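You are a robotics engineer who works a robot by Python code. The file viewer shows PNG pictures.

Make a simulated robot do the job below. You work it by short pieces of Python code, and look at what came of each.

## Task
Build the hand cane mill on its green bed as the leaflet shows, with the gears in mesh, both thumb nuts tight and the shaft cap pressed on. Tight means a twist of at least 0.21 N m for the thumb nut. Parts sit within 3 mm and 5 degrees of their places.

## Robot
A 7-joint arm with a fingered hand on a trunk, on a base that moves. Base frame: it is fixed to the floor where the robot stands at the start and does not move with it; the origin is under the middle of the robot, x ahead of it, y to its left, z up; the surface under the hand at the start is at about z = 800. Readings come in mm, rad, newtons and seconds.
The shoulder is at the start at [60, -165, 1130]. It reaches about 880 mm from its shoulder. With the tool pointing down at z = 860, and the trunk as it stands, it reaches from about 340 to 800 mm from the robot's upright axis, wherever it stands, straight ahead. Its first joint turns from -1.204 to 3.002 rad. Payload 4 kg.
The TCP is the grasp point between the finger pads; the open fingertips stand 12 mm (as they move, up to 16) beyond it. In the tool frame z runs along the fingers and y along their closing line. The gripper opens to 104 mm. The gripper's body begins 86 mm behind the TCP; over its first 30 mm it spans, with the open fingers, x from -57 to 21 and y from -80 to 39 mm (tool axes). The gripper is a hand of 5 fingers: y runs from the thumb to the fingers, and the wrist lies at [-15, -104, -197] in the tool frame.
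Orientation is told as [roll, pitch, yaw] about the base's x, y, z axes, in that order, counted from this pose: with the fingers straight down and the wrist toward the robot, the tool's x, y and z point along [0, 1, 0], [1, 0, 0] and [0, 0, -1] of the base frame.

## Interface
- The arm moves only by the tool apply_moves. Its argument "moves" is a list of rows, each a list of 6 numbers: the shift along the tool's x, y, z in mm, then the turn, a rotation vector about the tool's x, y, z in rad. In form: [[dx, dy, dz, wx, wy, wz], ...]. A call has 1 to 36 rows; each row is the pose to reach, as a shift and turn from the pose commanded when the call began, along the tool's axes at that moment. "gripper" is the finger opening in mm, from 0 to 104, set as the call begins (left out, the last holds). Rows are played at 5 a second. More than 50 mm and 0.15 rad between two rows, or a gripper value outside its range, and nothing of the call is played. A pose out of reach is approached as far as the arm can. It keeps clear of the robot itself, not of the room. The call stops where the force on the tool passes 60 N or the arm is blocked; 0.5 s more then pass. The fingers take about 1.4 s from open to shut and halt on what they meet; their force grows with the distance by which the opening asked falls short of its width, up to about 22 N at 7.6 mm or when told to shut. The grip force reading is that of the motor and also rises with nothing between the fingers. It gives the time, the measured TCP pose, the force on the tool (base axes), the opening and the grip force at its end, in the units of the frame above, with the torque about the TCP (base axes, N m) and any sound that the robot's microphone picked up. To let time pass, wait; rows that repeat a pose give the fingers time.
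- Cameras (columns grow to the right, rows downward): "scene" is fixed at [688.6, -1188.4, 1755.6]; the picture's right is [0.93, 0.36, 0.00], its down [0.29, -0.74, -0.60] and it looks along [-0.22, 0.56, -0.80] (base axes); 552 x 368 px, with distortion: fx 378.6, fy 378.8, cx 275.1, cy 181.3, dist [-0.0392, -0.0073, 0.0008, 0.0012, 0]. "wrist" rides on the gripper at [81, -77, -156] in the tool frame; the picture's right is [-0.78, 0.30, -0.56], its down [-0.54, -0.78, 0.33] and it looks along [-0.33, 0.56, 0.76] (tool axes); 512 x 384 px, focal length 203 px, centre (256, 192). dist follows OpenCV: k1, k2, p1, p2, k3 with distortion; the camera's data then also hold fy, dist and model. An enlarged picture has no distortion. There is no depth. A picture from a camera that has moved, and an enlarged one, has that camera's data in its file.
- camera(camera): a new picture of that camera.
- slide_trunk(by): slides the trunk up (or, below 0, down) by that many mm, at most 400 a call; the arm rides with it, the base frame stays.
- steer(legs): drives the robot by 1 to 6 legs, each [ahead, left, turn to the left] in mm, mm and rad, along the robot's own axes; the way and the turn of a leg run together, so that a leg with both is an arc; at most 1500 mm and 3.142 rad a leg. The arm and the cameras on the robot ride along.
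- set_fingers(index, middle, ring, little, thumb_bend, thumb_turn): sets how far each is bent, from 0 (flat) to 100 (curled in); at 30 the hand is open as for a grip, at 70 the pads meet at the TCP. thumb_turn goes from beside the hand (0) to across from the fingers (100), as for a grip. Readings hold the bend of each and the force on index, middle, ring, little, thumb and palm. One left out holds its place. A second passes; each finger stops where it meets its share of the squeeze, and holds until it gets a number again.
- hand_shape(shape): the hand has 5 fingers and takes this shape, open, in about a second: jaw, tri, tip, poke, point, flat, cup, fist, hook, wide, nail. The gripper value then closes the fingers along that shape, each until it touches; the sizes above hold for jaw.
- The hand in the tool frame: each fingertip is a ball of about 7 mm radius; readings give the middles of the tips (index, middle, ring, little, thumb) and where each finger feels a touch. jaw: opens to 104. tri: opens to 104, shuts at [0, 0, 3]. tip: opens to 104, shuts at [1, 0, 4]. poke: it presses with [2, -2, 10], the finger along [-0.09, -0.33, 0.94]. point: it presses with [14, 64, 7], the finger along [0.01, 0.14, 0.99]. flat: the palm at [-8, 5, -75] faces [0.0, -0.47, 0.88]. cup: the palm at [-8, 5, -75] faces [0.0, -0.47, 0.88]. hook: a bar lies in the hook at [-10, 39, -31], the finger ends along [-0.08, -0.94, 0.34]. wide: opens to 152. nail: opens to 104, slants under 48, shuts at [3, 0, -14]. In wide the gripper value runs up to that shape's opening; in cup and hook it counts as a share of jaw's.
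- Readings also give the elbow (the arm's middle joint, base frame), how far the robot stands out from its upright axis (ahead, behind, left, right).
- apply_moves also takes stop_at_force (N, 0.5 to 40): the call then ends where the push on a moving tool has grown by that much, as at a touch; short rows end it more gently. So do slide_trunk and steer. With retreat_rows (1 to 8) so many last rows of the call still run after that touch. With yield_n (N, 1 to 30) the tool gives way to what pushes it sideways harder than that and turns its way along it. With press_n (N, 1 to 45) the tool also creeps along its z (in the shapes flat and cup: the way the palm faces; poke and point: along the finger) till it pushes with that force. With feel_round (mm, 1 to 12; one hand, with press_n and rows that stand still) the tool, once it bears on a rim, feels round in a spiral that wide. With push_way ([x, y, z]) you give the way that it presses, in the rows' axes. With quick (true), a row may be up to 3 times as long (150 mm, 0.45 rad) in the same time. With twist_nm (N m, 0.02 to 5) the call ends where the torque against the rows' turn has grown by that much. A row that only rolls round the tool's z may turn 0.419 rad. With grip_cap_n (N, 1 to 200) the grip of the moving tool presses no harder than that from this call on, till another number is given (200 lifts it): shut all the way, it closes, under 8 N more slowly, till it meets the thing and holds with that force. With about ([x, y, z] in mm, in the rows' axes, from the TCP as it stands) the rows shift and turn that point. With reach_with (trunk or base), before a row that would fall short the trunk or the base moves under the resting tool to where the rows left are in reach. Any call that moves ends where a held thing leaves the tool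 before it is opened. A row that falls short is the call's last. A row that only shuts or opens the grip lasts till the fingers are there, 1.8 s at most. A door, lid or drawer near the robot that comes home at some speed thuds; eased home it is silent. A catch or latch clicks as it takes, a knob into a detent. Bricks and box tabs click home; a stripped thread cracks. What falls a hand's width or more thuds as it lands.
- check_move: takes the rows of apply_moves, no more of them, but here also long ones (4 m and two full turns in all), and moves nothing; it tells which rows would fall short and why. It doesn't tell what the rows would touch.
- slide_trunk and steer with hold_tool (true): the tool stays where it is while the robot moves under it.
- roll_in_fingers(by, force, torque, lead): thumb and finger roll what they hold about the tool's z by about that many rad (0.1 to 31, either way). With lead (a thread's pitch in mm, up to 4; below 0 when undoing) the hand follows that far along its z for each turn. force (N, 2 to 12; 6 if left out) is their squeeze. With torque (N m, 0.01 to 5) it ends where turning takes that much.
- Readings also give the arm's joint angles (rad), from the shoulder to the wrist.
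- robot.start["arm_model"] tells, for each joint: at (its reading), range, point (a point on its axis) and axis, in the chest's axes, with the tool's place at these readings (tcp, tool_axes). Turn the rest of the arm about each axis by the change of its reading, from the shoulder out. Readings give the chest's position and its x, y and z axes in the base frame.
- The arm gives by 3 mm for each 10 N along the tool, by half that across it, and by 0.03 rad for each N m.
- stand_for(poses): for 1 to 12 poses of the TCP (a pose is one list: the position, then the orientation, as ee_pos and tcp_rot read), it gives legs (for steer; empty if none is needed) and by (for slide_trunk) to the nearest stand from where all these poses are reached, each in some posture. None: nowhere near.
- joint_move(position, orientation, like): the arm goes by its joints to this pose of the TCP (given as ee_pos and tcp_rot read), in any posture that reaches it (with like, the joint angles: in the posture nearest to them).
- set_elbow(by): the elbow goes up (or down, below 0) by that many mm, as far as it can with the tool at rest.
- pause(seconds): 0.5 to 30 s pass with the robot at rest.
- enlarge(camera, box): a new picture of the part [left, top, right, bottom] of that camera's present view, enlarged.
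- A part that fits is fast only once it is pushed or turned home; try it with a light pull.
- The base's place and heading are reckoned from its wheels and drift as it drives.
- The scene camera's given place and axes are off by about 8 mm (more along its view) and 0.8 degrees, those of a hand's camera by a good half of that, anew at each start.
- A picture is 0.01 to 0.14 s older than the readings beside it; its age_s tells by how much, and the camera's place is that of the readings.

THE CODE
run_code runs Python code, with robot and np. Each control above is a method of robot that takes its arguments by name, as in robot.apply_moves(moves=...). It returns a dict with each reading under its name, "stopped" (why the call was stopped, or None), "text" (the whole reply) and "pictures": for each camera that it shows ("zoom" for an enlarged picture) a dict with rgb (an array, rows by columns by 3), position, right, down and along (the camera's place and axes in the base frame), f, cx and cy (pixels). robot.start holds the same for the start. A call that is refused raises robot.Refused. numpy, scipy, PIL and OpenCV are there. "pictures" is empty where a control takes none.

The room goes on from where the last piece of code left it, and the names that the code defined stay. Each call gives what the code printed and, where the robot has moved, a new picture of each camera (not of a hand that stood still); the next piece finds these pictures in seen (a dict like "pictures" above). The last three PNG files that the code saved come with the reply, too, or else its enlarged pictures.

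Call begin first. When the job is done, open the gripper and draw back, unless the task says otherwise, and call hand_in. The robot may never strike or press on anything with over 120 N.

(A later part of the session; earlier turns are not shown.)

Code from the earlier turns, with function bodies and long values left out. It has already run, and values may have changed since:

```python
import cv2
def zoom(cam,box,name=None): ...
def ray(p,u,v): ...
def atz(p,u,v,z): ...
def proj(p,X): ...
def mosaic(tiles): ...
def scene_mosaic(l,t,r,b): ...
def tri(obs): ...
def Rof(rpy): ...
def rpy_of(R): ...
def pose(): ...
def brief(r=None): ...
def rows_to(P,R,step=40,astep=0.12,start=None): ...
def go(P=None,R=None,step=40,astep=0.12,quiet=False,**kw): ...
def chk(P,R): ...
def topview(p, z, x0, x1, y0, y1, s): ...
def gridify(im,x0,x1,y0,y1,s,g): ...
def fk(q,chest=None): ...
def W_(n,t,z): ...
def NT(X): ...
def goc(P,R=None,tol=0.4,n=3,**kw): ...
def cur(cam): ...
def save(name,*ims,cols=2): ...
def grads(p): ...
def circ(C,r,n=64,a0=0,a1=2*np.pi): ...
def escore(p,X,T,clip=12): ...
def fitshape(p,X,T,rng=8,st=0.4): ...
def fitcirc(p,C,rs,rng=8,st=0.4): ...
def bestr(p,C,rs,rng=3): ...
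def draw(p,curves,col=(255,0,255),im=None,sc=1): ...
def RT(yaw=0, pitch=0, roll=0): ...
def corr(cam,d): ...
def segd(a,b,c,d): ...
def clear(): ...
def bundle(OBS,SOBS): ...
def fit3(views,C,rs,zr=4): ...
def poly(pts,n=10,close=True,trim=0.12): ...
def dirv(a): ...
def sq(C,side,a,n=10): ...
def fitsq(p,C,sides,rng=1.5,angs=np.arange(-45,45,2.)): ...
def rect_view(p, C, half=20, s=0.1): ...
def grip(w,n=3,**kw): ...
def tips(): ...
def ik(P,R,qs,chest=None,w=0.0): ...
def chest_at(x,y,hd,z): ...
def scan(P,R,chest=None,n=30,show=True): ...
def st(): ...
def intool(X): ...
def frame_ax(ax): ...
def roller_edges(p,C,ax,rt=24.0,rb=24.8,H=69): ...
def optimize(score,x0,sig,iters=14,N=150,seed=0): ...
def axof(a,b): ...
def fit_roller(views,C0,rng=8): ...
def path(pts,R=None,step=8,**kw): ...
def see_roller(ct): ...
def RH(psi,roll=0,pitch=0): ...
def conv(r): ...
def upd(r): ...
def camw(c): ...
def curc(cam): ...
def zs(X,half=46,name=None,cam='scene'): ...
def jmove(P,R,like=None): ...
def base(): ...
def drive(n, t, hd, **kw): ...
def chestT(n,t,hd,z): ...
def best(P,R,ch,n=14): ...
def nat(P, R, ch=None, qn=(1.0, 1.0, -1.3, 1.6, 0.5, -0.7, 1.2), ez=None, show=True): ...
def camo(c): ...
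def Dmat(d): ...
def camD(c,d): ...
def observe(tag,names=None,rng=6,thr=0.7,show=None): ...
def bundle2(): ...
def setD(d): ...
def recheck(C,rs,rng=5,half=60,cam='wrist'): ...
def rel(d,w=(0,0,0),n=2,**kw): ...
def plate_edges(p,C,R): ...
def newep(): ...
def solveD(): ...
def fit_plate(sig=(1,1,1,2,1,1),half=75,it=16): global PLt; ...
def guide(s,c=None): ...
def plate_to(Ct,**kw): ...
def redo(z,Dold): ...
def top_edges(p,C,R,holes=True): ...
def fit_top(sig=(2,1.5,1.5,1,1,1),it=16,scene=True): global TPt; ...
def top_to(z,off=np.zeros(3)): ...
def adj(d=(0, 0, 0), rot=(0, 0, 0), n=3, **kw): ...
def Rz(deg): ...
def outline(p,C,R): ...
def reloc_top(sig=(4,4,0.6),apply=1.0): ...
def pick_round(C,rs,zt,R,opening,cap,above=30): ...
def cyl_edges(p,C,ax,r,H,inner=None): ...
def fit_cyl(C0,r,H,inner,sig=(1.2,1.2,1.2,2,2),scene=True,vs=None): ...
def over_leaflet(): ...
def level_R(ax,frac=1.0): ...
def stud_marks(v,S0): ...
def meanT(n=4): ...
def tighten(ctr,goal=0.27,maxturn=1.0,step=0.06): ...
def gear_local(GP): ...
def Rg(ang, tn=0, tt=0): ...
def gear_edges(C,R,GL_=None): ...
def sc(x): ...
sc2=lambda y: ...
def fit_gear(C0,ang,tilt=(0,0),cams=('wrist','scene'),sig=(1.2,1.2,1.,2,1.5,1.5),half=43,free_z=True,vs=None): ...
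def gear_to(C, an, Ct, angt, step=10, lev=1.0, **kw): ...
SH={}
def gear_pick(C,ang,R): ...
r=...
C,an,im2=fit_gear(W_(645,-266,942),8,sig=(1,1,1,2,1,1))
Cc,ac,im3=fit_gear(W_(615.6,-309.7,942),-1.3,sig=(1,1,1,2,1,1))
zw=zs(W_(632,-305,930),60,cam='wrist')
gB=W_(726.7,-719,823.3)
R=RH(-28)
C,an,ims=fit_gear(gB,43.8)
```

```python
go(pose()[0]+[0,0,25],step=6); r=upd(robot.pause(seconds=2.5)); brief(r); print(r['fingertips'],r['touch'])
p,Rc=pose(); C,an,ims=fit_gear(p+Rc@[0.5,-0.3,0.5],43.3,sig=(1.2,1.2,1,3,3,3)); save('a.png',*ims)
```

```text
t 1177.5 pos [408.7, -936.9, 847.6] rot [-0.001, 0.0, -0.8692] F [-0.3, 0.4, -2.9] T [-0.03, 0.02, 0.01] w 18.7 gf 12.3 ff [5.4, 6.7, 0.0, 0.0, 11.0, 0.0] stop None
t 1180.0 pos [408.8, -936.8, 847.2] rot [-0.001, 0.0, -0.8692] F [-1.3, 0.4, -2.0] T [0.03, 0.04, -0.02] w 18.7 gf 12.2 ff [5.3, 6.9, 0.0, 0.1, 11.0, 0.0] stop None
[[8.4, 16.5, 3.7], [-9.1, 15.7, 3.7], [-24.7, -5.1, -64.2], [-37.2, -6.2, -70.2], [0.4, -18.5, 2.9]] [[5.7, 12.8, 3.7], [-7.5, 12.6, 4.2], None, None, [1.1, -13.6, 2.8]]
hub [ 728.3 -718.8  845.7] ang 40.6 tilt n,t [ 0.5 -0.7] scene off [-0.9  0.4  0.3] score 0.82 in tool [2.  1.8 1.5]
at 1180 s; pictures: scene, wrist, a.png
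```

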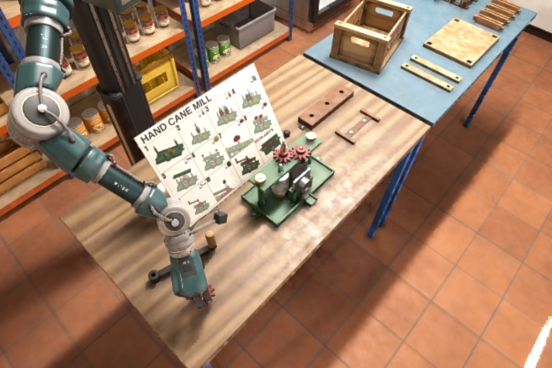

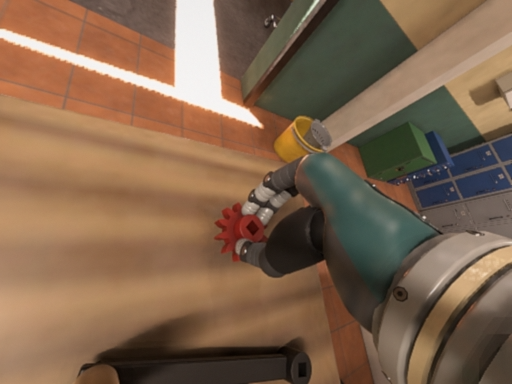

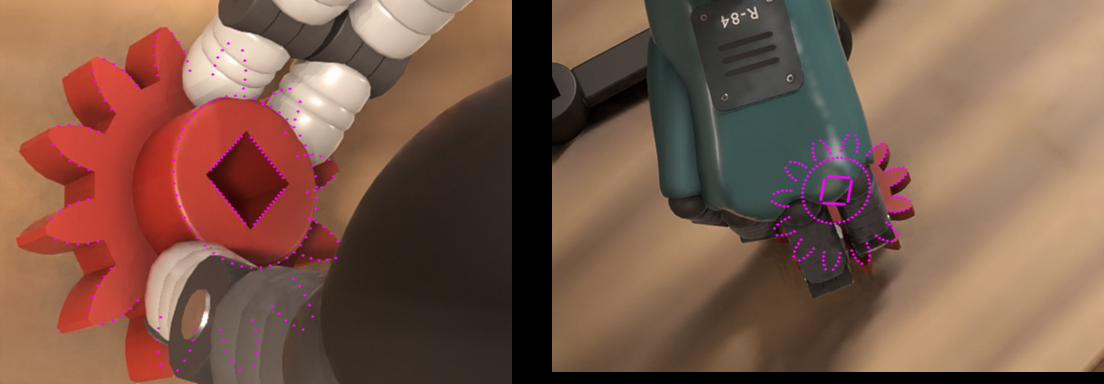

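```python
path([W_(725,-712,930),W_(700,-620,1010)],RH(-8),step=16); st()
path([W_(675,-480,1030),W_(655,-365,1030)],RH(17),step=16); st(); upd(robot.pause(seconds=0.5))
p,Rc=pose(); C,an,ims=fit_gear(p+Rc@[1.5,1,1],-4,sig=(1.2,1.2,1,3,3,3))
gear_to(C,an,SH['L']+[0,0,45],-4,tol=1.0); st(); upd(robot.pause(seconds=0.5))
C,an,im2=fit_gear(SH['L']+[0,0,45],-4); save('a.png',*ims,*im2)
```

```text
t 1184.3 pos [422.1, -834.0, 1010.8] rot [-0.002, 0.004, -0.5162] F [0.0, -1.0, -0.8] T [-0.02, -0.02, -0.03] w 19.3 gf 12.5 ff [4.1, 7.0, 0.1, 0.0, 10.6, 0.0] stop None
q [1.215, 1.169, -1.662, 1.721, 0.67, -0.923, 1.353] {'fore': 237, 'upper': 315, 'cam': 251, 'elbow': array([ 387., -825., 1333.]), 'chest': 1390.1} []
t 1189.5 pos [471.4, -583.6, 1029.4] rot [0.001, -0.001, -0.0842] F [0.3, -0.6, -1.2] T [-0.01, 0.03, -0.02] w 19.8 gf 11.9 ff [4.3, 7.4, 0.0, 0.1, 10.9, 0.0] stop None
q [1.288, 0.733, -1.684, 1.784, 0.649, -1.073, 1.306] {'fore': 232, 'upper': 265, 'cam': 205, 'elbow': array([ 471., -710., 1313.]), 'chest': 1387.1} []
hub [ 655.5 -367.5 1029.6] ang -5.8 tilt n,t [0.4 0.4] scene off [-0.4 -0.2  0.3] score 0.94 in tool [0.2 1.9 0.1]
t 1191.9 pos [468.1, -564.9, 990.8] rot [0.008, -0.013, -0.0522] F [-0.4, 0.2, -2.3] T [-0.01, 0.0, 0.04] w 19.8 gf 11.8 ff [4.2, 7.5, 0.0, 0.0, 10.7, 0.0] stop None
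q [1.22, 0.682, -1.712, 1.735, 0.548, -1.016, 1.354] {'fore': 199, 'upper': 243, 'cam': 175, 'elbow': array([ 469., -697., 1289.]), 'chest': 1388.7} []
hub [ 645.1 -351.1  990.3] ang -3.9 tilt n,t [-0.1 -0.2] scene off [-0.4 -0.5 -0.1] score 0.97 in tool [0.6 1.9 0.5]
at 1192 s; pictures: scene, wrist, a.png
```

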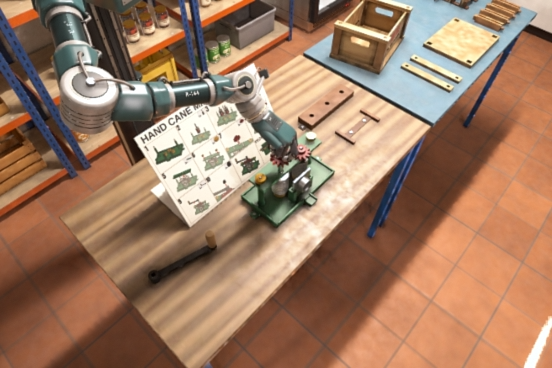

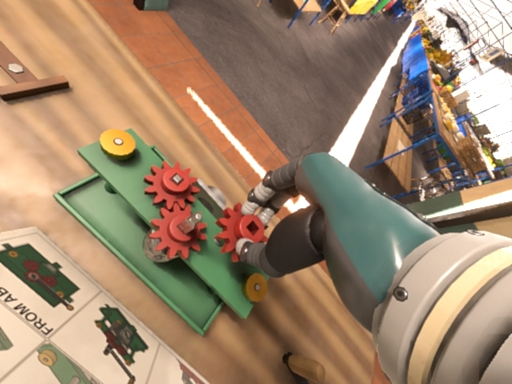

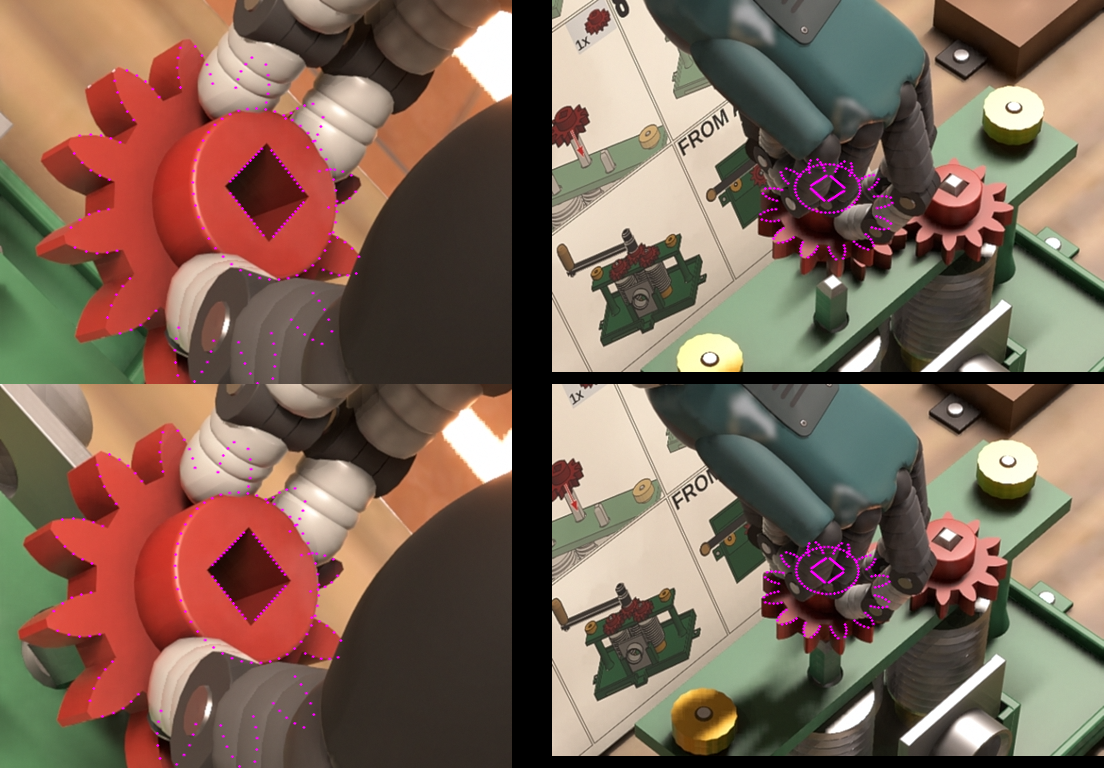

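```python
adj((0.8,-0.4,-18),n=6,stop_at_force=3.5); upd(robot.pause(seconds=0.5))
C,an,ims=fit_gear(SH['L']+[0,0,26],-4)
e=NT(SH['L']-C)
if np.abs(e[:2]).max()<3:
    if np.abs(e[:2]).max()>0.9: adj((e[0]*0.7,e[1]*0.7,0))
    r=adj((0,0,955.5-C[2]),(0,0,-4-an[0]),n=9,stop_at_force=3.5); st(); r=upd(robot.pause(seconds=0.5)); brief(r)
    p,Rc=pose(); C,an,im2=fit_gear(p+Rc@[0.5,1.5,1],-4)
    Cc,ac,im3=fit_gear(W_(615.6,-309.7,942),-1.3,sig=(1,1,1,2,1,1),cams=('wrist',))
    save('a.png',*im2,*im3)
```

```text
t 1194.0 pos [471.0, -565.3, 972.4] rot [0.008, -0.013, -0.0522] F [-0.8, 0.9, -1.7] T [-0.03, -0.03, -0.01] w 19.5 gf 11.3 ff [5.4, 7.7, 0.1, 0.0, 11.4, 0.0] stop None
hub [ 646.7 -350.9  973.1] ang -4.2 tilt n,t [-0.2  0.9] scene off [-0.2 -0.1  0.1] score 0.96 in tool [ 0.9  0.4 -0.4]
t 1195.4 pos [470.8, -566.8, 974.9] rot [0.008, -0.013, -0.0522] F [0.2, -0.4, -1.9] T [-0.01, 0.0, 0.0] w 19.5 gf 12.1 ff [5.5, 7.6, 0.1, 0.1, 11.3, 0.1] stop None
t 1197.7 pos [469.4, -566.2, 955.9] rot [0.004, -0.004, -0.0422] F [0.5, 0.2, -1.9] T [0.01, -0.01, -0.01] w 19.4 gf 11.8 ff [6.5, 8.6, 0.0, 0.0, 11.3, 0.0] stop None
q [1.159, 0.654, -1.717, 1.658, 0.504, -0.96, 1.351] {'fore': 182, 'upper': 227, 'cam': 165, 'elbow': array([ 464., -687., 1274.]), 'chest': 1388.6} []
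t 1198.2 pos [469.4, -566.2, 955.9] rot [0.005, -0.004, -0.0422] F [0.0, 0.6, -3.0] T [0.0, 0.05, -0.05] w 19.4 gf 12.2 ff [6.4, 8.5, 0.0, 0.1, 11.4, 0.1] stop None
hub [ 646.6 -351.6  956.1] ang -2.7 tilt n,t [0.2 1.2] scene off [-0.2 -0.1  0.1] score 0.98 in tool [ 0.8  1.7 -0.2]
hub [ 616.6 -309.3  940.6] ang -1.0 tilt n,t [-0.6 -1.3] scene off [-0. -0.  0.] score 0.65 in tool [ 50.6 -12.7  15.5]
at 1198 s; pictures: scene, wrist, a.png
```

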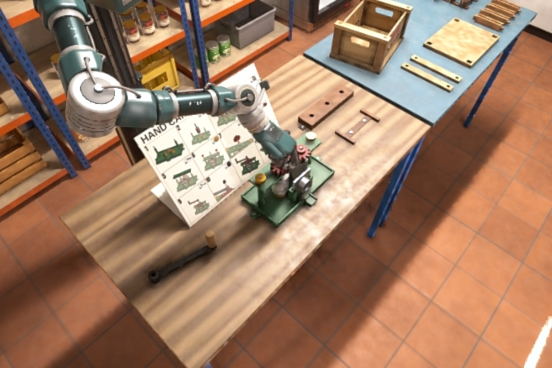

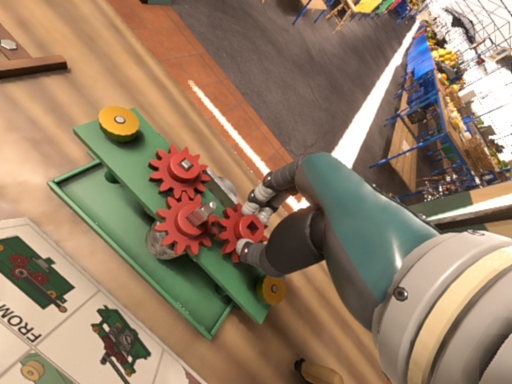

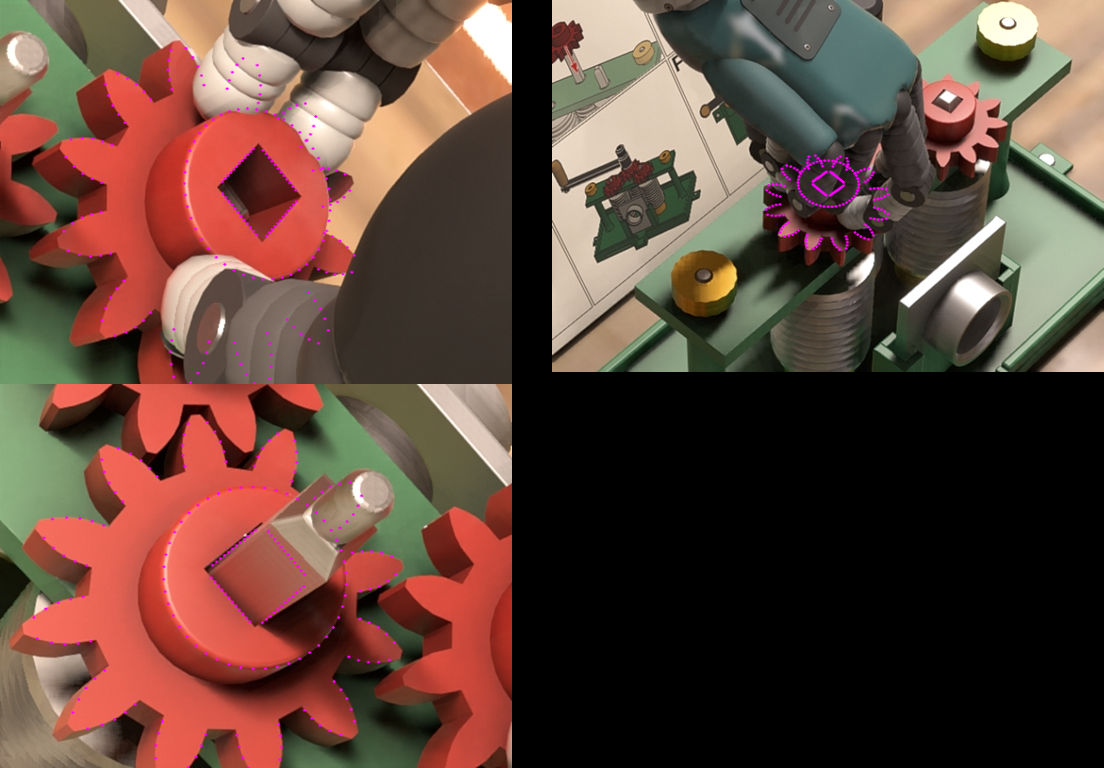

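```python
r=adj((0,0,-17),(0,0,-0.5),n=13,stop_at_force=4); st(); r=upd(robot.pause(seconds=0.5)); brief(r)
p,Rc=pose(); C,an,im2=fit_gear(p+Rc@[0.5,1.5,0.5],-3); save('a.png',*im2)
```

```text
t 1201.5 pos [470.0, -565.8, 943.2] rot [0.004, -0.006, -0.0512] F [-0.3, 0.2, 0.4] T [-0.01, -0.05, 0.03] w 17.6 gf 11.7 ff [5.1, 6.7, 0.1, 0.1, 11.1, 0.0] stop stopped in row 14: the force on the tool changed by as much as was asked; the commanded pose now lies on the row's line, as far along as the tool got
q [1.141, 0.639, -1.73, 1.625, 0.483, -0.941, 1.374] {'fore': 175, 'upper': 220, 'cam': 163, 'elbow': array([ 465., -686., 1266.]), 'chest': 1387.8} []
t 1202.0 pos [470.0, -565.7, 943.2] rot [0.004, -0.006, -0.0512] F [-0.9, -0.9, 0.6] T [-0.06, -0.03, -0.02] w 17.6 gf 11.9 ff [5.2, 6.6, 0.0, 0.1, 11.2, 0.1] stop None
hub [ 647.1 -351.3  941.5] ang -5.6 tilt n,t [ 1.2 -0.4] scene off [-0.7 -0.5  0.2] score 0.95 in tool [0.4 1.7 1.7]
at 1202 s; pictures: scene, wrist, a.png
```

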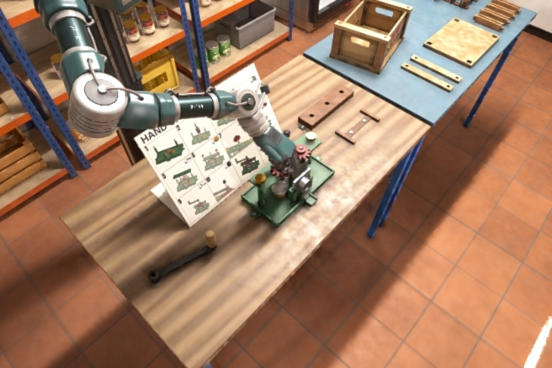

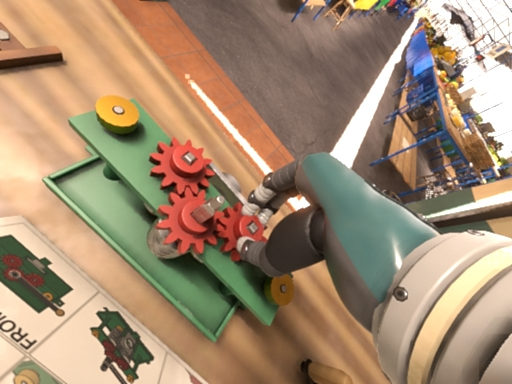

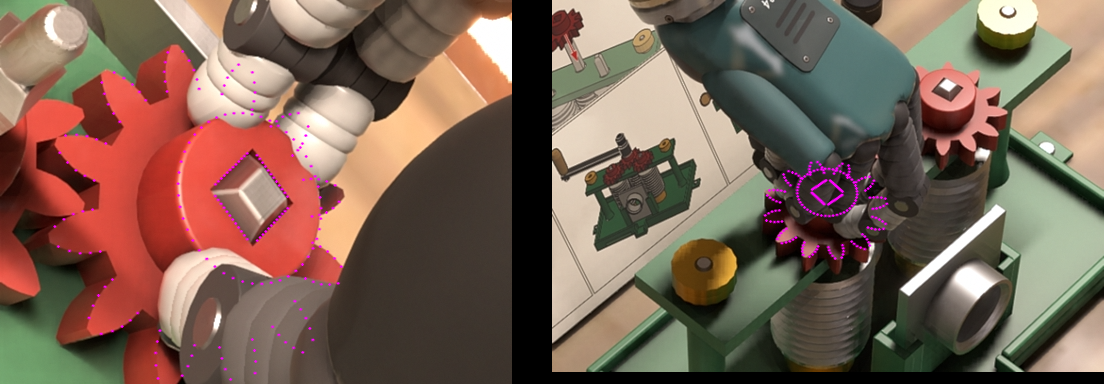

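```python
r=grip(36,5)
r=adj((0,0,25),n=5,stop_at_force=4)
if not r['stopped']:
    r=adj((0,0,60),n=6); path([W_(665,-440,1045)],RH(5),step=25); st()
upd(robot.pause(seconds=0.5))
ims=[]
for c,a in ((W_(645,-266,942),8),(W_(615.6,-309.7,942),-1.3),(W_(646,-352,942),-5)):
    C,an,im2=fit_gear(c,a,sig=(1,1,1,2,1,1)); ims+=im2
zw=zs(W_(632,-308,930),70,cam='wrist')
save('a.png',*ims); save('b.png',rect_view(zw,W_(635,-308,929),80,0.16))
```

```text
t 1204.0 pos [470.0, -565.4, 943.2] rot [0.004, -0.006, -0.0512] F [-0.4, 0.0, 1.1] T [0.01, 0.0, 0.0] w 36.1 gf 0.0 ff [0.0, 0.0, 0.0, 0.1, 0.0, 0.0] stop None
t 1205.3 pos [469.9, -564.5, 967.0] rot [0.004, -0.006, -0.0512] F [0.3, -0.1, 0.9] T [-0.02, 0.03, 0.0] w 36.2 gf 0.0 ff [0.0, 0.0, 0.0, 0.1, 0.0, 0.1] stop None
t 1206.9 pos [469.7, -566.7, 1027.9] rot [0.004, -0.006, -0.0512] F [0.4, 0.3, -0.5] T [-0.02, 0.03, 0.02] w 36.2 gf 0.1 ff [0.0, 0.0, 0.1, 0.0, 0.0, 0.0] stop None
t 1208.8 pos [457.2, -654.5, 1043.0] rot [0.005, 0.0, -0.2942] F [-0.3, 0.9, -0.1] T [-0.03, 0.0, 0.02] w 36.2 gf 0.0 ff [0.1, 0.1, 0.1, 0.1, 0.0, 0.0] stop None
q [1.29, 0.876, -1.656, 1.845, 0.651, -1.147, 1.405] {'fore': 240, 'upper': 281, 'cam': 236, 'elbow': array([ 447., -748., 1322.]), 'chest': 1388.7} []
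hub [ 645.2 -266.2  942.4] ang 8.5 tilt n,t [-0.1  0.1] scene off [-0.4  0.2  0.2] score 1.59 in tool [174.1  -6.7 101.3]
hub [ 616.1 -309.5  942.1] ang -1.2 tilt n,t [-0.4 -0.2] scene off [-0.1  0.1  0.1] score 1.14 in tool [133.4 -39.4 101.3]
hub [ 646.6 -352.   942.3] ang -5.4 tilt n,t [0.4 0. ] scene off [-0.1  0.   0. ] score 1.32 in tool [ 88.4 -12.6 101. ]
at 1209 s; pictures: scene, wrist, a.png, b.png
```

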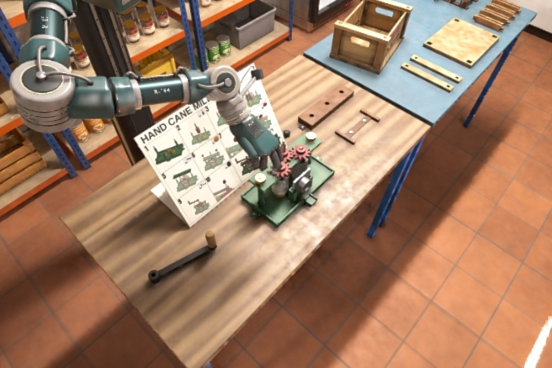

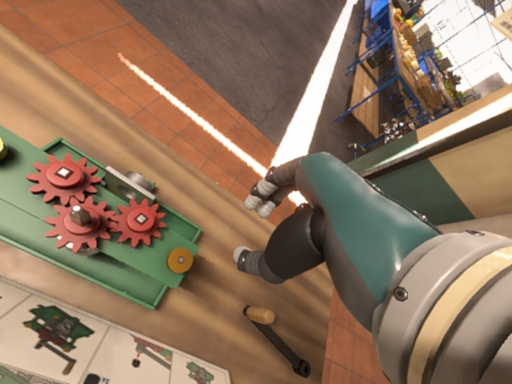

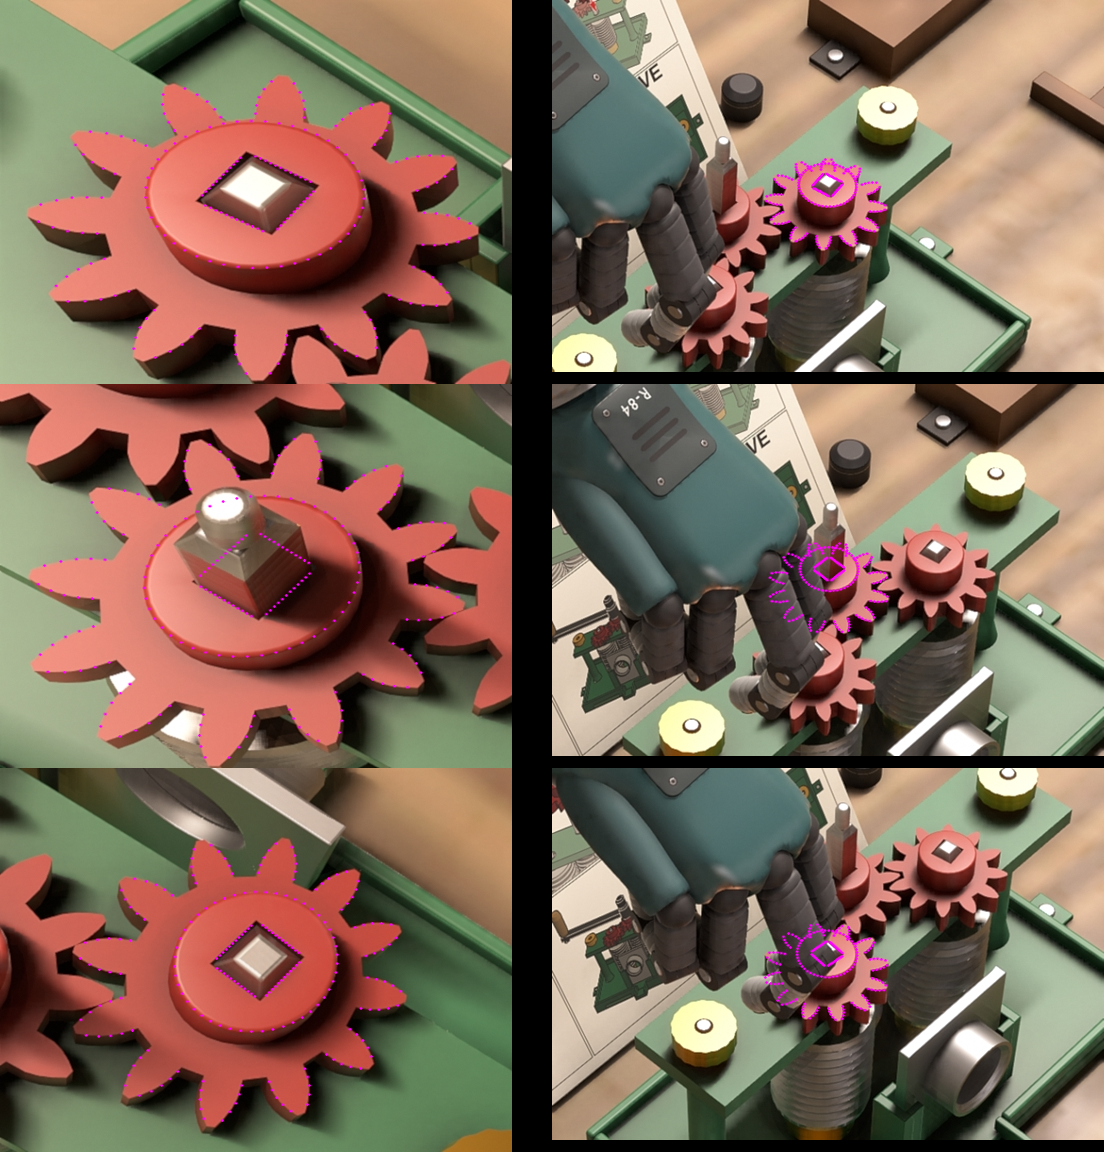

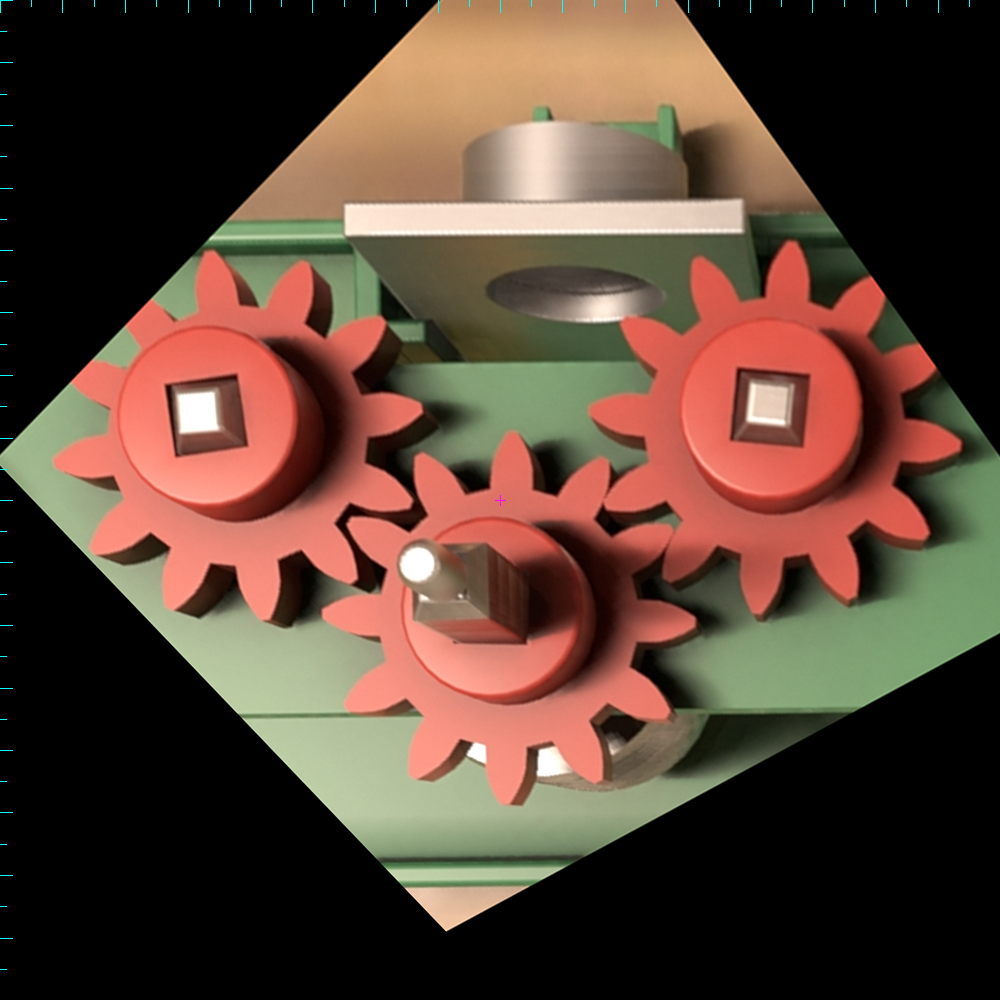

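```python
zl=zs(W_(500,-440,840),70,cam='wrist')
path([W_(670,-600,1030),W_(680,-770,980)],RH(-5),step=30); st(); upd(robot.pause(seconds=0.5))
k1=zs(W_(615,-695,815),120,cam='wrist'); k2=zs(W_(615,-695,815),46)
save('a.png',k1,k2,zl)
for ch,nm in ((None,'now'),(chestT(70,-430,15,1320),'low'),(chestT(90,-560,15,1330),'s4')):
    print(nm)
    for psi in (166,120,90,45):
        for z in (815,950): print(psi,z,end=''); nat(W_(610,-712,z),RH(psi),ch,qn=(1.0,1.0,-1.5,1.2,0.5,-1.0,1.4-np.radians(psi)))
```

```text
t 1213.2 pos [347.6, -967.6, 981.9] rot [-0.006, -0.006, -0.4642] F [-0.7, -0.5, 0.3] T [0.04, 0.05, 0.01] w 36.2 gf 0.0 ff [0.1, 0.0, 0.0, 0.0, 0.0, 0.0] stop None
q [1.103, 1.401, -1.67, 1.567, 0.806, -0.536, 1.045] {'fore': 266, 'upper': 346, 'cam': 243, 'elbow': array([ 320., -871., 1352.]), 'chest': 1389.6} []
now
166 815   err 3.6 m 0.00 clr 147 [ 0.86  0.57 -1.27  0.29  1.58 -1.54 -3.  ] [ 435. -671. 1201.]
166 950   err 0.0 m 0.27 clr 260 [ 1.14  0.91 -1.63  0.87  1.9  -1.68 -2.73] [ 433. -765. 1294.]
120 815   err 1.4 m 0.10 clr 149 [ 0.81  0.6  -1.03  0.14  1.84 -1.47 -2.57] [ 426. -686. 1197.]
120 950   err 0.0 m 0.51 clr 262 [ 0.8   1.05 -1.09  0.96  1.98 -1.5  -2.11] [ 378. -810. 1268.]
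90 815   err 0.0 m 0.59 clr 182 [ 0.52  0.82 -0.77  0.63  1.93 -1.2  -2.01] [ 361. -767. 1187.]
90 950   err 0.0 m 0.72 clr 256 [ 0.35  1.08 -0.5   1.18  1.85 -1.29 -1.63] [ 318. -837. 1238.]
45 815   err 0.0 m 0.96 clr 216 [ 0.71  1.12 -1.61  1.13 -0.27  0.31  1.44] [ 350. -830. 1263.]
45 950   err 0.0 m 0.97 clr 249 [ 0.09  1.33 -0.58  1.54  1.81 -0.54 -0.77] [ 278. -880. 1301.]
low
166 815   err 0.0 m 0.10 clr 157 [ 1.05  0.73 -1.71  0.56  1.97 -1.61 -2.9 ] [ 445. -716. 1186.]
166 950   err 0.0 m 0.27 clr 242 [ 1.34  1.   -1.77  1.04  1.99 -1.73 -2.65] [ 427. -787. 1272.]
120 815   err 0.0 m 0.57 clr 177 [ 0.81  0.9  -1.22  0.69  2.04 -1.44 -2.28] [ 398. -773. 1172.]
120 950   err 0.0 m 0.47 clr 248 [ 0.96  1.17 -1.21  1.12  2.06 -1.53 -2.01] [ 371. -832. 1241.]
90 815   err 0.0 m 0.73 clr 195 [ 0.37  0.93 -0.5   0.96  1.78 -1.28 -1.78] [ 328. -805. 1133.]
90 950   err 0.0 m 0.69 clr 256 [ 0.38  1.21 -0.51  1.32  1.93 -1.32 -1.52] [ 313. -857. 1208.]
45 815   err 0.0 m 1.15 clr 211 [ 0.03  1.11 -0.46  1.36  1.71 -0.6  -0.9 ] [ 269. -854. 1163.]
45 950   err 0.0 m 0.85 clr 251 [ 0.7   1.53 -1.2   1.67  1.96 -0.51 -0.72] [ 282. -890. 1302.]
s4
166 815   err 0.0 m 0.46 clr 233 [ 0.98  0.68 -1.51  0.87  1.82 -1.55 -2.53] [ 463. -832. 1178.]
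166 950   err 0.0 m 0.39 clr 294 [ 1.3   0.89 -1.71  1.26  2.01 -1.62 -2.33] [ 467. -886. 1268.]
120 815   err 0.0 m 0.69 clr 258 [ 0.65  0.83 -0.98  1.06  1.79 -1.32 -1.91] [ 401. -892. 1146.]
120 950   err 0.0 m 0.63 clr 303 [ 0.87  1.07 -1.11  1.41  1.94 -1.38 -1.68] [ 401. -943. 1223.]
90 815   err 0.0 m 0.95 clr 274 [ 0.35  0.88 -0.65  1.28  1.67 -1.06 -1.44] [ 345. -923. 1126.]
90 950   err 0.0 m 0.90 clr 308 [ 0.49  1.14 -0.71  1.61  1.79 -1.11 -1.19] [ 350. -972. 1204.]
45 815   err 0.0 m 0.91 clr 248 [ 0.66  1.15 -1.4   1.6   1.07 -0.28  0.09] [ 362. -967. 1211.]
45 950   err 0.0 m 0.60 clr 254 [ 0.82  1.38 -1.31  1.91  1.2  -0.53  0.1 ] [  338. -1001.  1278.]
at 1214 s; pictures: scene, wrist, a.png
```

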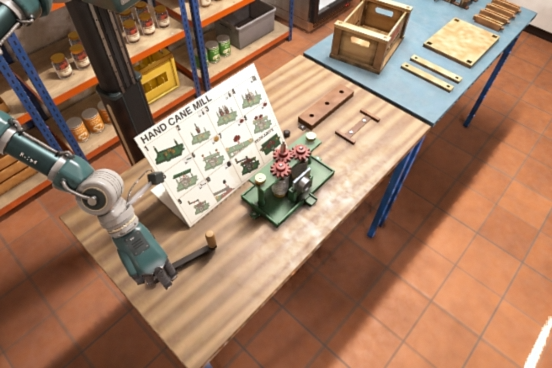

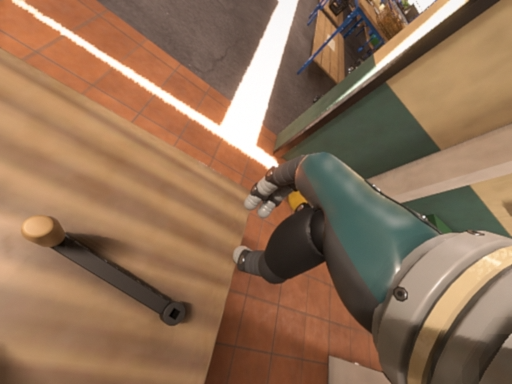

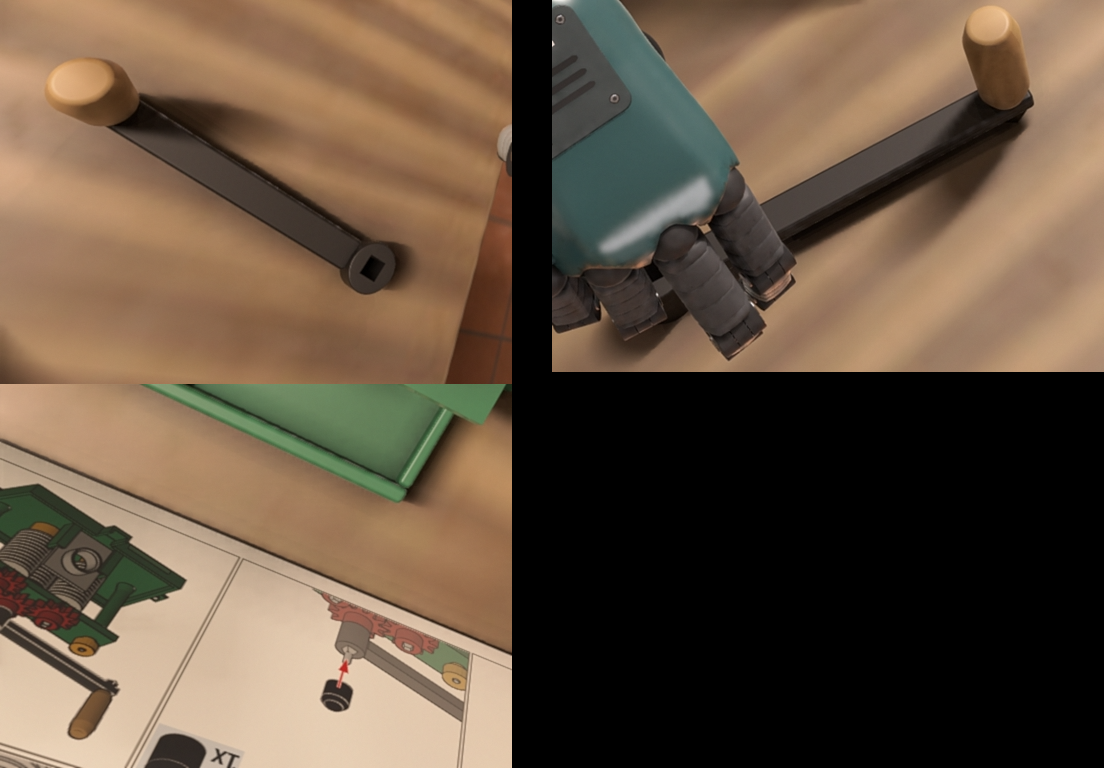

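```python
kA=[zs(W_(597,-765,820),43,cam='wrist'),zs(W_(630,-630,830),60,cam='wrist')]
path([W_(740,-740,930),W_(790,-715,880)],RH(-15),step=25); st(); upd(robot.pause(seconds=0.5))
kB=[zs(W_(600,-755,815),43,cam='wrist'),zs(W_(630,-630,830),75,cam='wrist')]
kS=[zs(W_(605,-735,815),30),zs(W_(630,-640,830),30)]
save('a.png',*kA,*kB,*kS)
```

```text
t 1216.2 pos [469.3, -954.7, 880.7] rot [-0.002, 0.002, -0.6352] F [-0.2, 0.4, -0.5] T [0.02, -0.04, -0.01] w 36.2 gf 0.1 ff [0.1, 0.1, 0.1, 0.0, 0.0, 0.1] stop None
q [1.072, 0.873, -1.747, 0.913, 0.899, -0.483, 1.162] {'fore': 223, 'upper': 243, 'cam': 312, 'elbow': array([ 429., -756., 1270.]), 'chest': 1385.9} []
at 1217 s; pictures: scene, wrist, a.png
```

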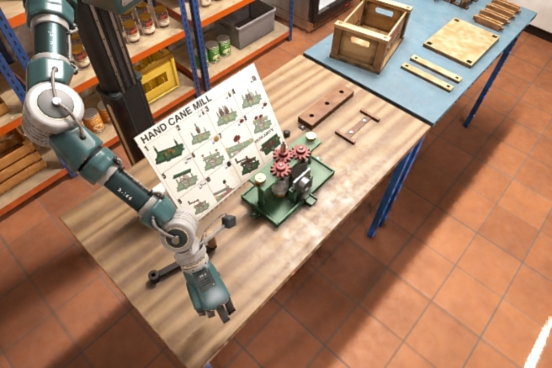

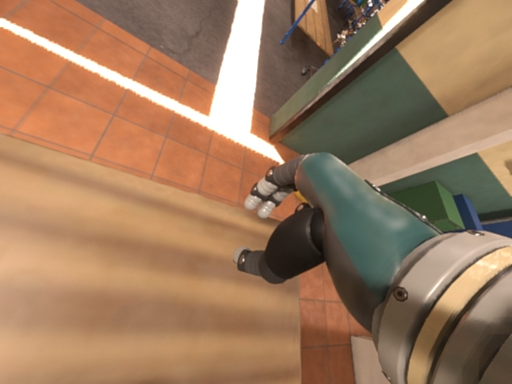

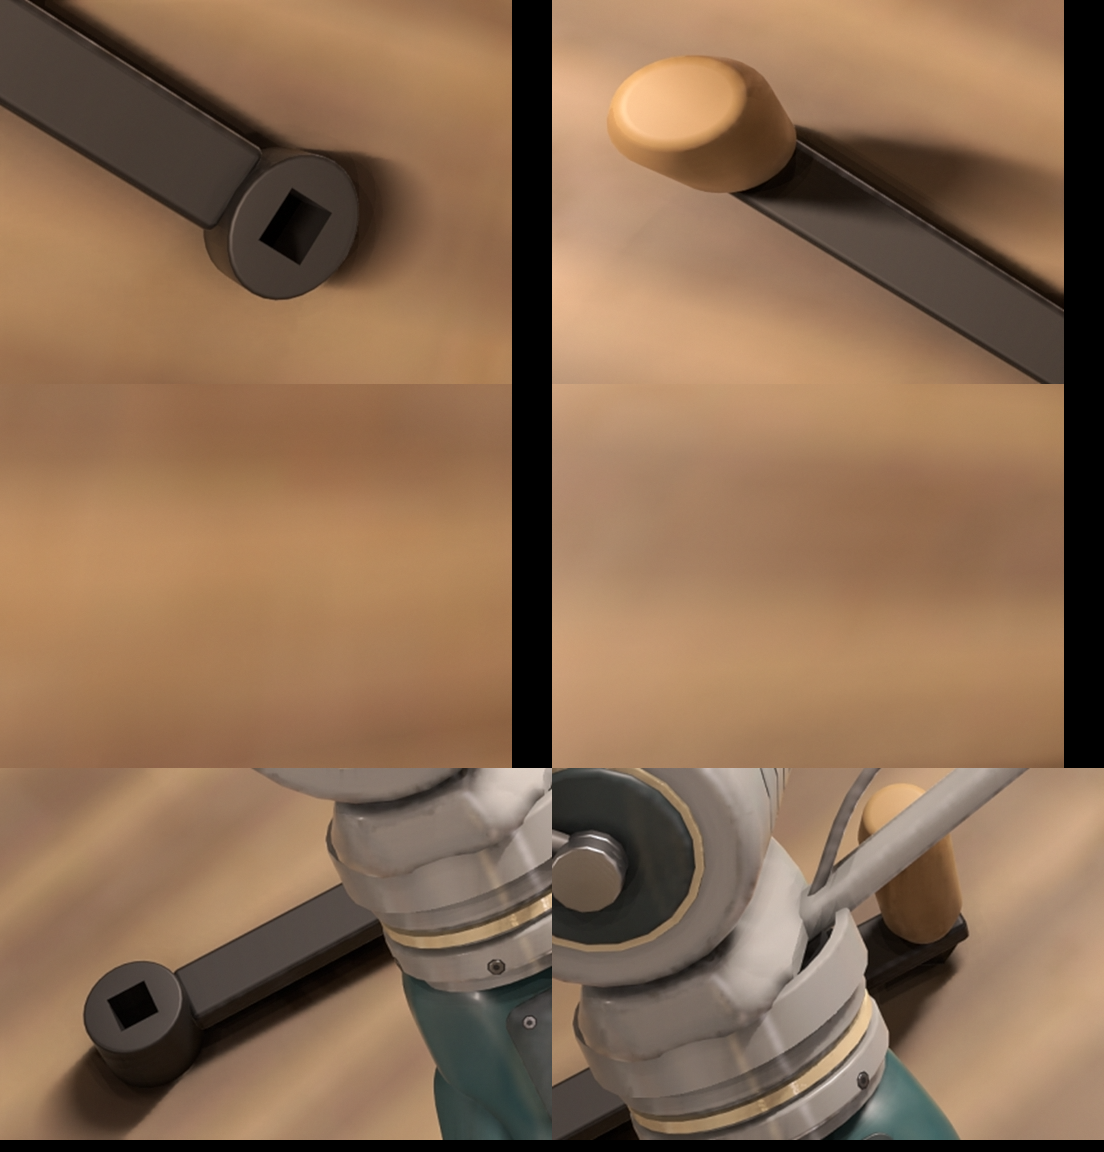

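```python
def bright(p,g=0.5): im=p['rgb'] if isinstance(p,dict) else p; return (255*(im/255.)**g).astype(np.uint8)
path([W_(740,-740,950),W_(580,-800,930)],RH(-10),step=25); st(); upd(robot.pause(seconds=0.5))
kB=[zs(W_(600,-755,815),43,cam='wrist'),zs(W_(630,-630,830),60,cam='wrist')]
kS2=[zs(W_(605,-735,815),30),zs(W_(630,-640,830),30)]
save('a.png',*[bright(k) for k in kB+kS2])
save('b.png',cv2.resize(bright(kS[0],0.45)[100:340,50:400],None,fx=3,fy=3,interpolation=cv2.INTER_CUBIC))
```

```text
t 1220.5 pos [241.8, -956.4, 929.9] rot [0.006, 0.002, -0.5542] F [0.8, -0.7, 1.1] T [-0.02, 0.0, -0.02] w 36.2 gf 0.1 ff [0.0, 0.0, 0.1, 0.0, 0.1, 0.1] stop None
q [0.901, 1.541, -1.738, 1.744, 0.283, -0.476, 1.646] {'fore': 210, 'upper': 362, 'cam': 161, 'elbow': array([ 276., -892., 1365.]), 'chest': 1386.7} []
at 1221 s; pictures: scene, wrist, a.png, b.png
```

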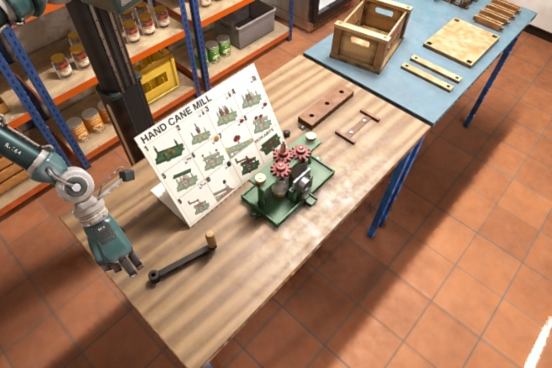

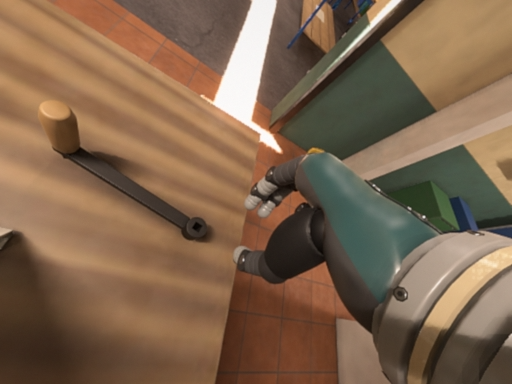

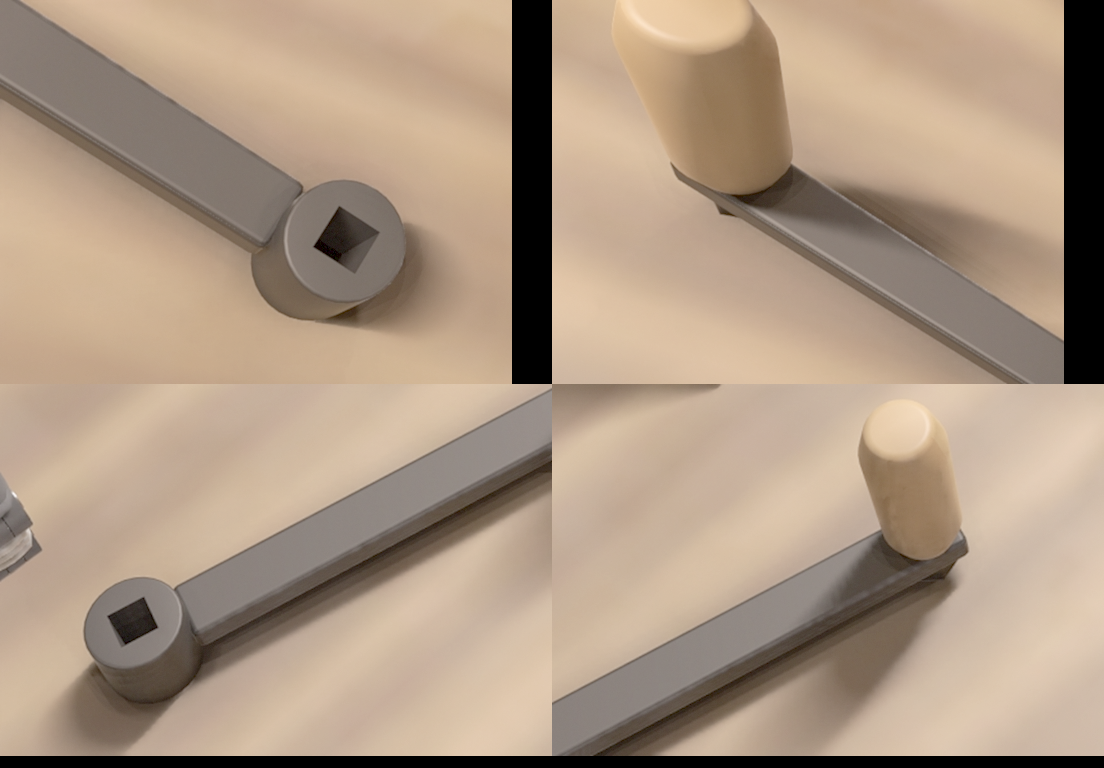

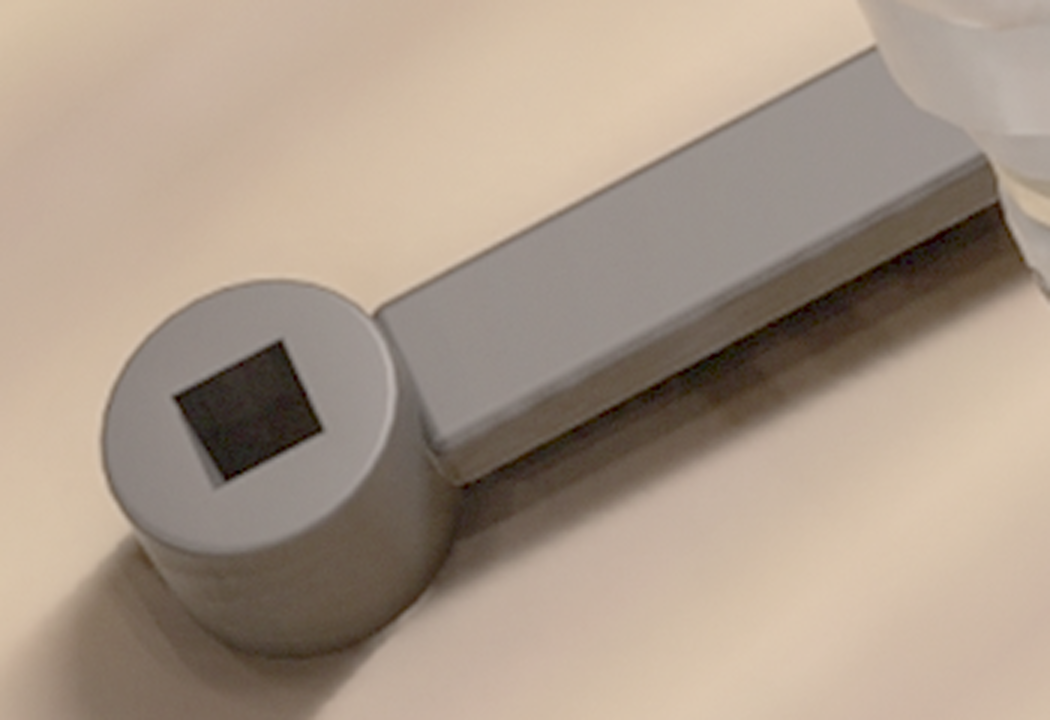

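```python
CK=dict(r=13.75,H=25.,d1=6.,d2=15.,w=10.,s=11.2,x0=12.,x1=172.)
def crank_edges(v,C,R,K=None,xr=(16,140),hub=True,skip=None):
    K=K or CK; X=[];T=[]; cam=R.T@(v['position']-C)
    if hub:
        x,t=circ(np.zeros(3),K['r'],48); X.append(x);T.append(t)
        h=K['s']/2; x,t=poly([[h,h,0],[-h,h,0],[-h,-h,0],[h,-h,0]],10); X.append(x);T.append(t)
        a0=np.arctan2(cam[1],cam[0]); x,t=circ(np.array([0,0,-K['H']]),K['r'],20,a0-1.2,a0+1.2); k=np.abs(x[:,1])+np.maximum(0,-x[:,0])*9>K['w']; X.append(x[k]);T.append(t[k])
    xs=np.linspace(*xr,30)
    if skip: xs=xs[(xs<skip[0])|(xs>skip[1])]
    for sg in (1,-1):
        vis=sg*cam[1]>K['w']+8
        for d in ([K['d2']] if vis else [K['d1']])+([K['d1']] if vis else []):
            X.append(np.stack([xs,0*xs+sg*K['w'],0*xs-d],1)); T.append(np.tile([1.,0,0],(len(xs),1)))
    return C+np.vstack(X)@R.T,np.vstack(T)@R.T
vs=[kA[0],kB[0],kS2[0]]
def sc(x):
    K=dict(CK,r=x[4],H=x[5],d1=x[6],d2=x[7],w=x[8],s=x[9])
    offs=[np.r_[x[10:12],0],np.r_[x[12:14],0],np.zeros(3)]
    return sum(escore(v,*crank_edges(v,W_(*x[:3])+o,Rg(x[3]),K,xr=(16,55))).mean() for v,o in zip(vs,offs))-0.006*np.sum(x[10:14]**2)
res=[optimize(sc,[594.6,-774.5,825.3,76,13.75,25,6,15,10,11.2,0,0,0,0],[1,1,1,1,.3,1.5,2,2,.7,.2,.7,.7,.7,.7],iters=28,N=200,seed=k) for k in range(3)]
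for x,s in res: print(x.round(1),round(s,3))
x,s=max(res,key=lambda a:a[1]); CK.update(r=x[4],H=x[5],d1=x[6],d2=x[7],w=x[8],s=x[9]); offs=[np.r_[x[10:12],0],np.r_[x[12:14],0],np.zeros(3)]
ckC=W_(*x[:3]); ckA=x[3]
save('a.png',*[draw(v,[crank_edges(v,ckC+o,Rg(ckA))[0]],im=bright(v)) for v,o in zip(vs+[kS2[1]],offs+[np.zeros(3)])])
Xh,rs=tri([(kA[1],684-552,103),(kS2[1],897-552,432-384)]); print(NT(Xh),rs,Rg(ckA).T@(Xh-ckC))
```

```text
[ 594.3 -774.5  824.9   75.8   13.7   26.7    9.6   16.5    8.9   11.    -0.7    0.4   -0.4   -0.2] 2.357
[ 594.1 -774.5  824.5   75.9   13.7   26.9    9.7   16.6    9.    11.    -0.5    0.1   -0.    -0.5] 2.36
[ 594.  -774.5  824.3   75.9   13.7   26.9    9.7   16.6    9.    11.    -0.4    0.1    0.1   -0.5] 2.36
[ 635.  -609.5  877.2] [0.4 0.4] [170.    0.5  52.7]
at 1221 s; pictures: a.png
```

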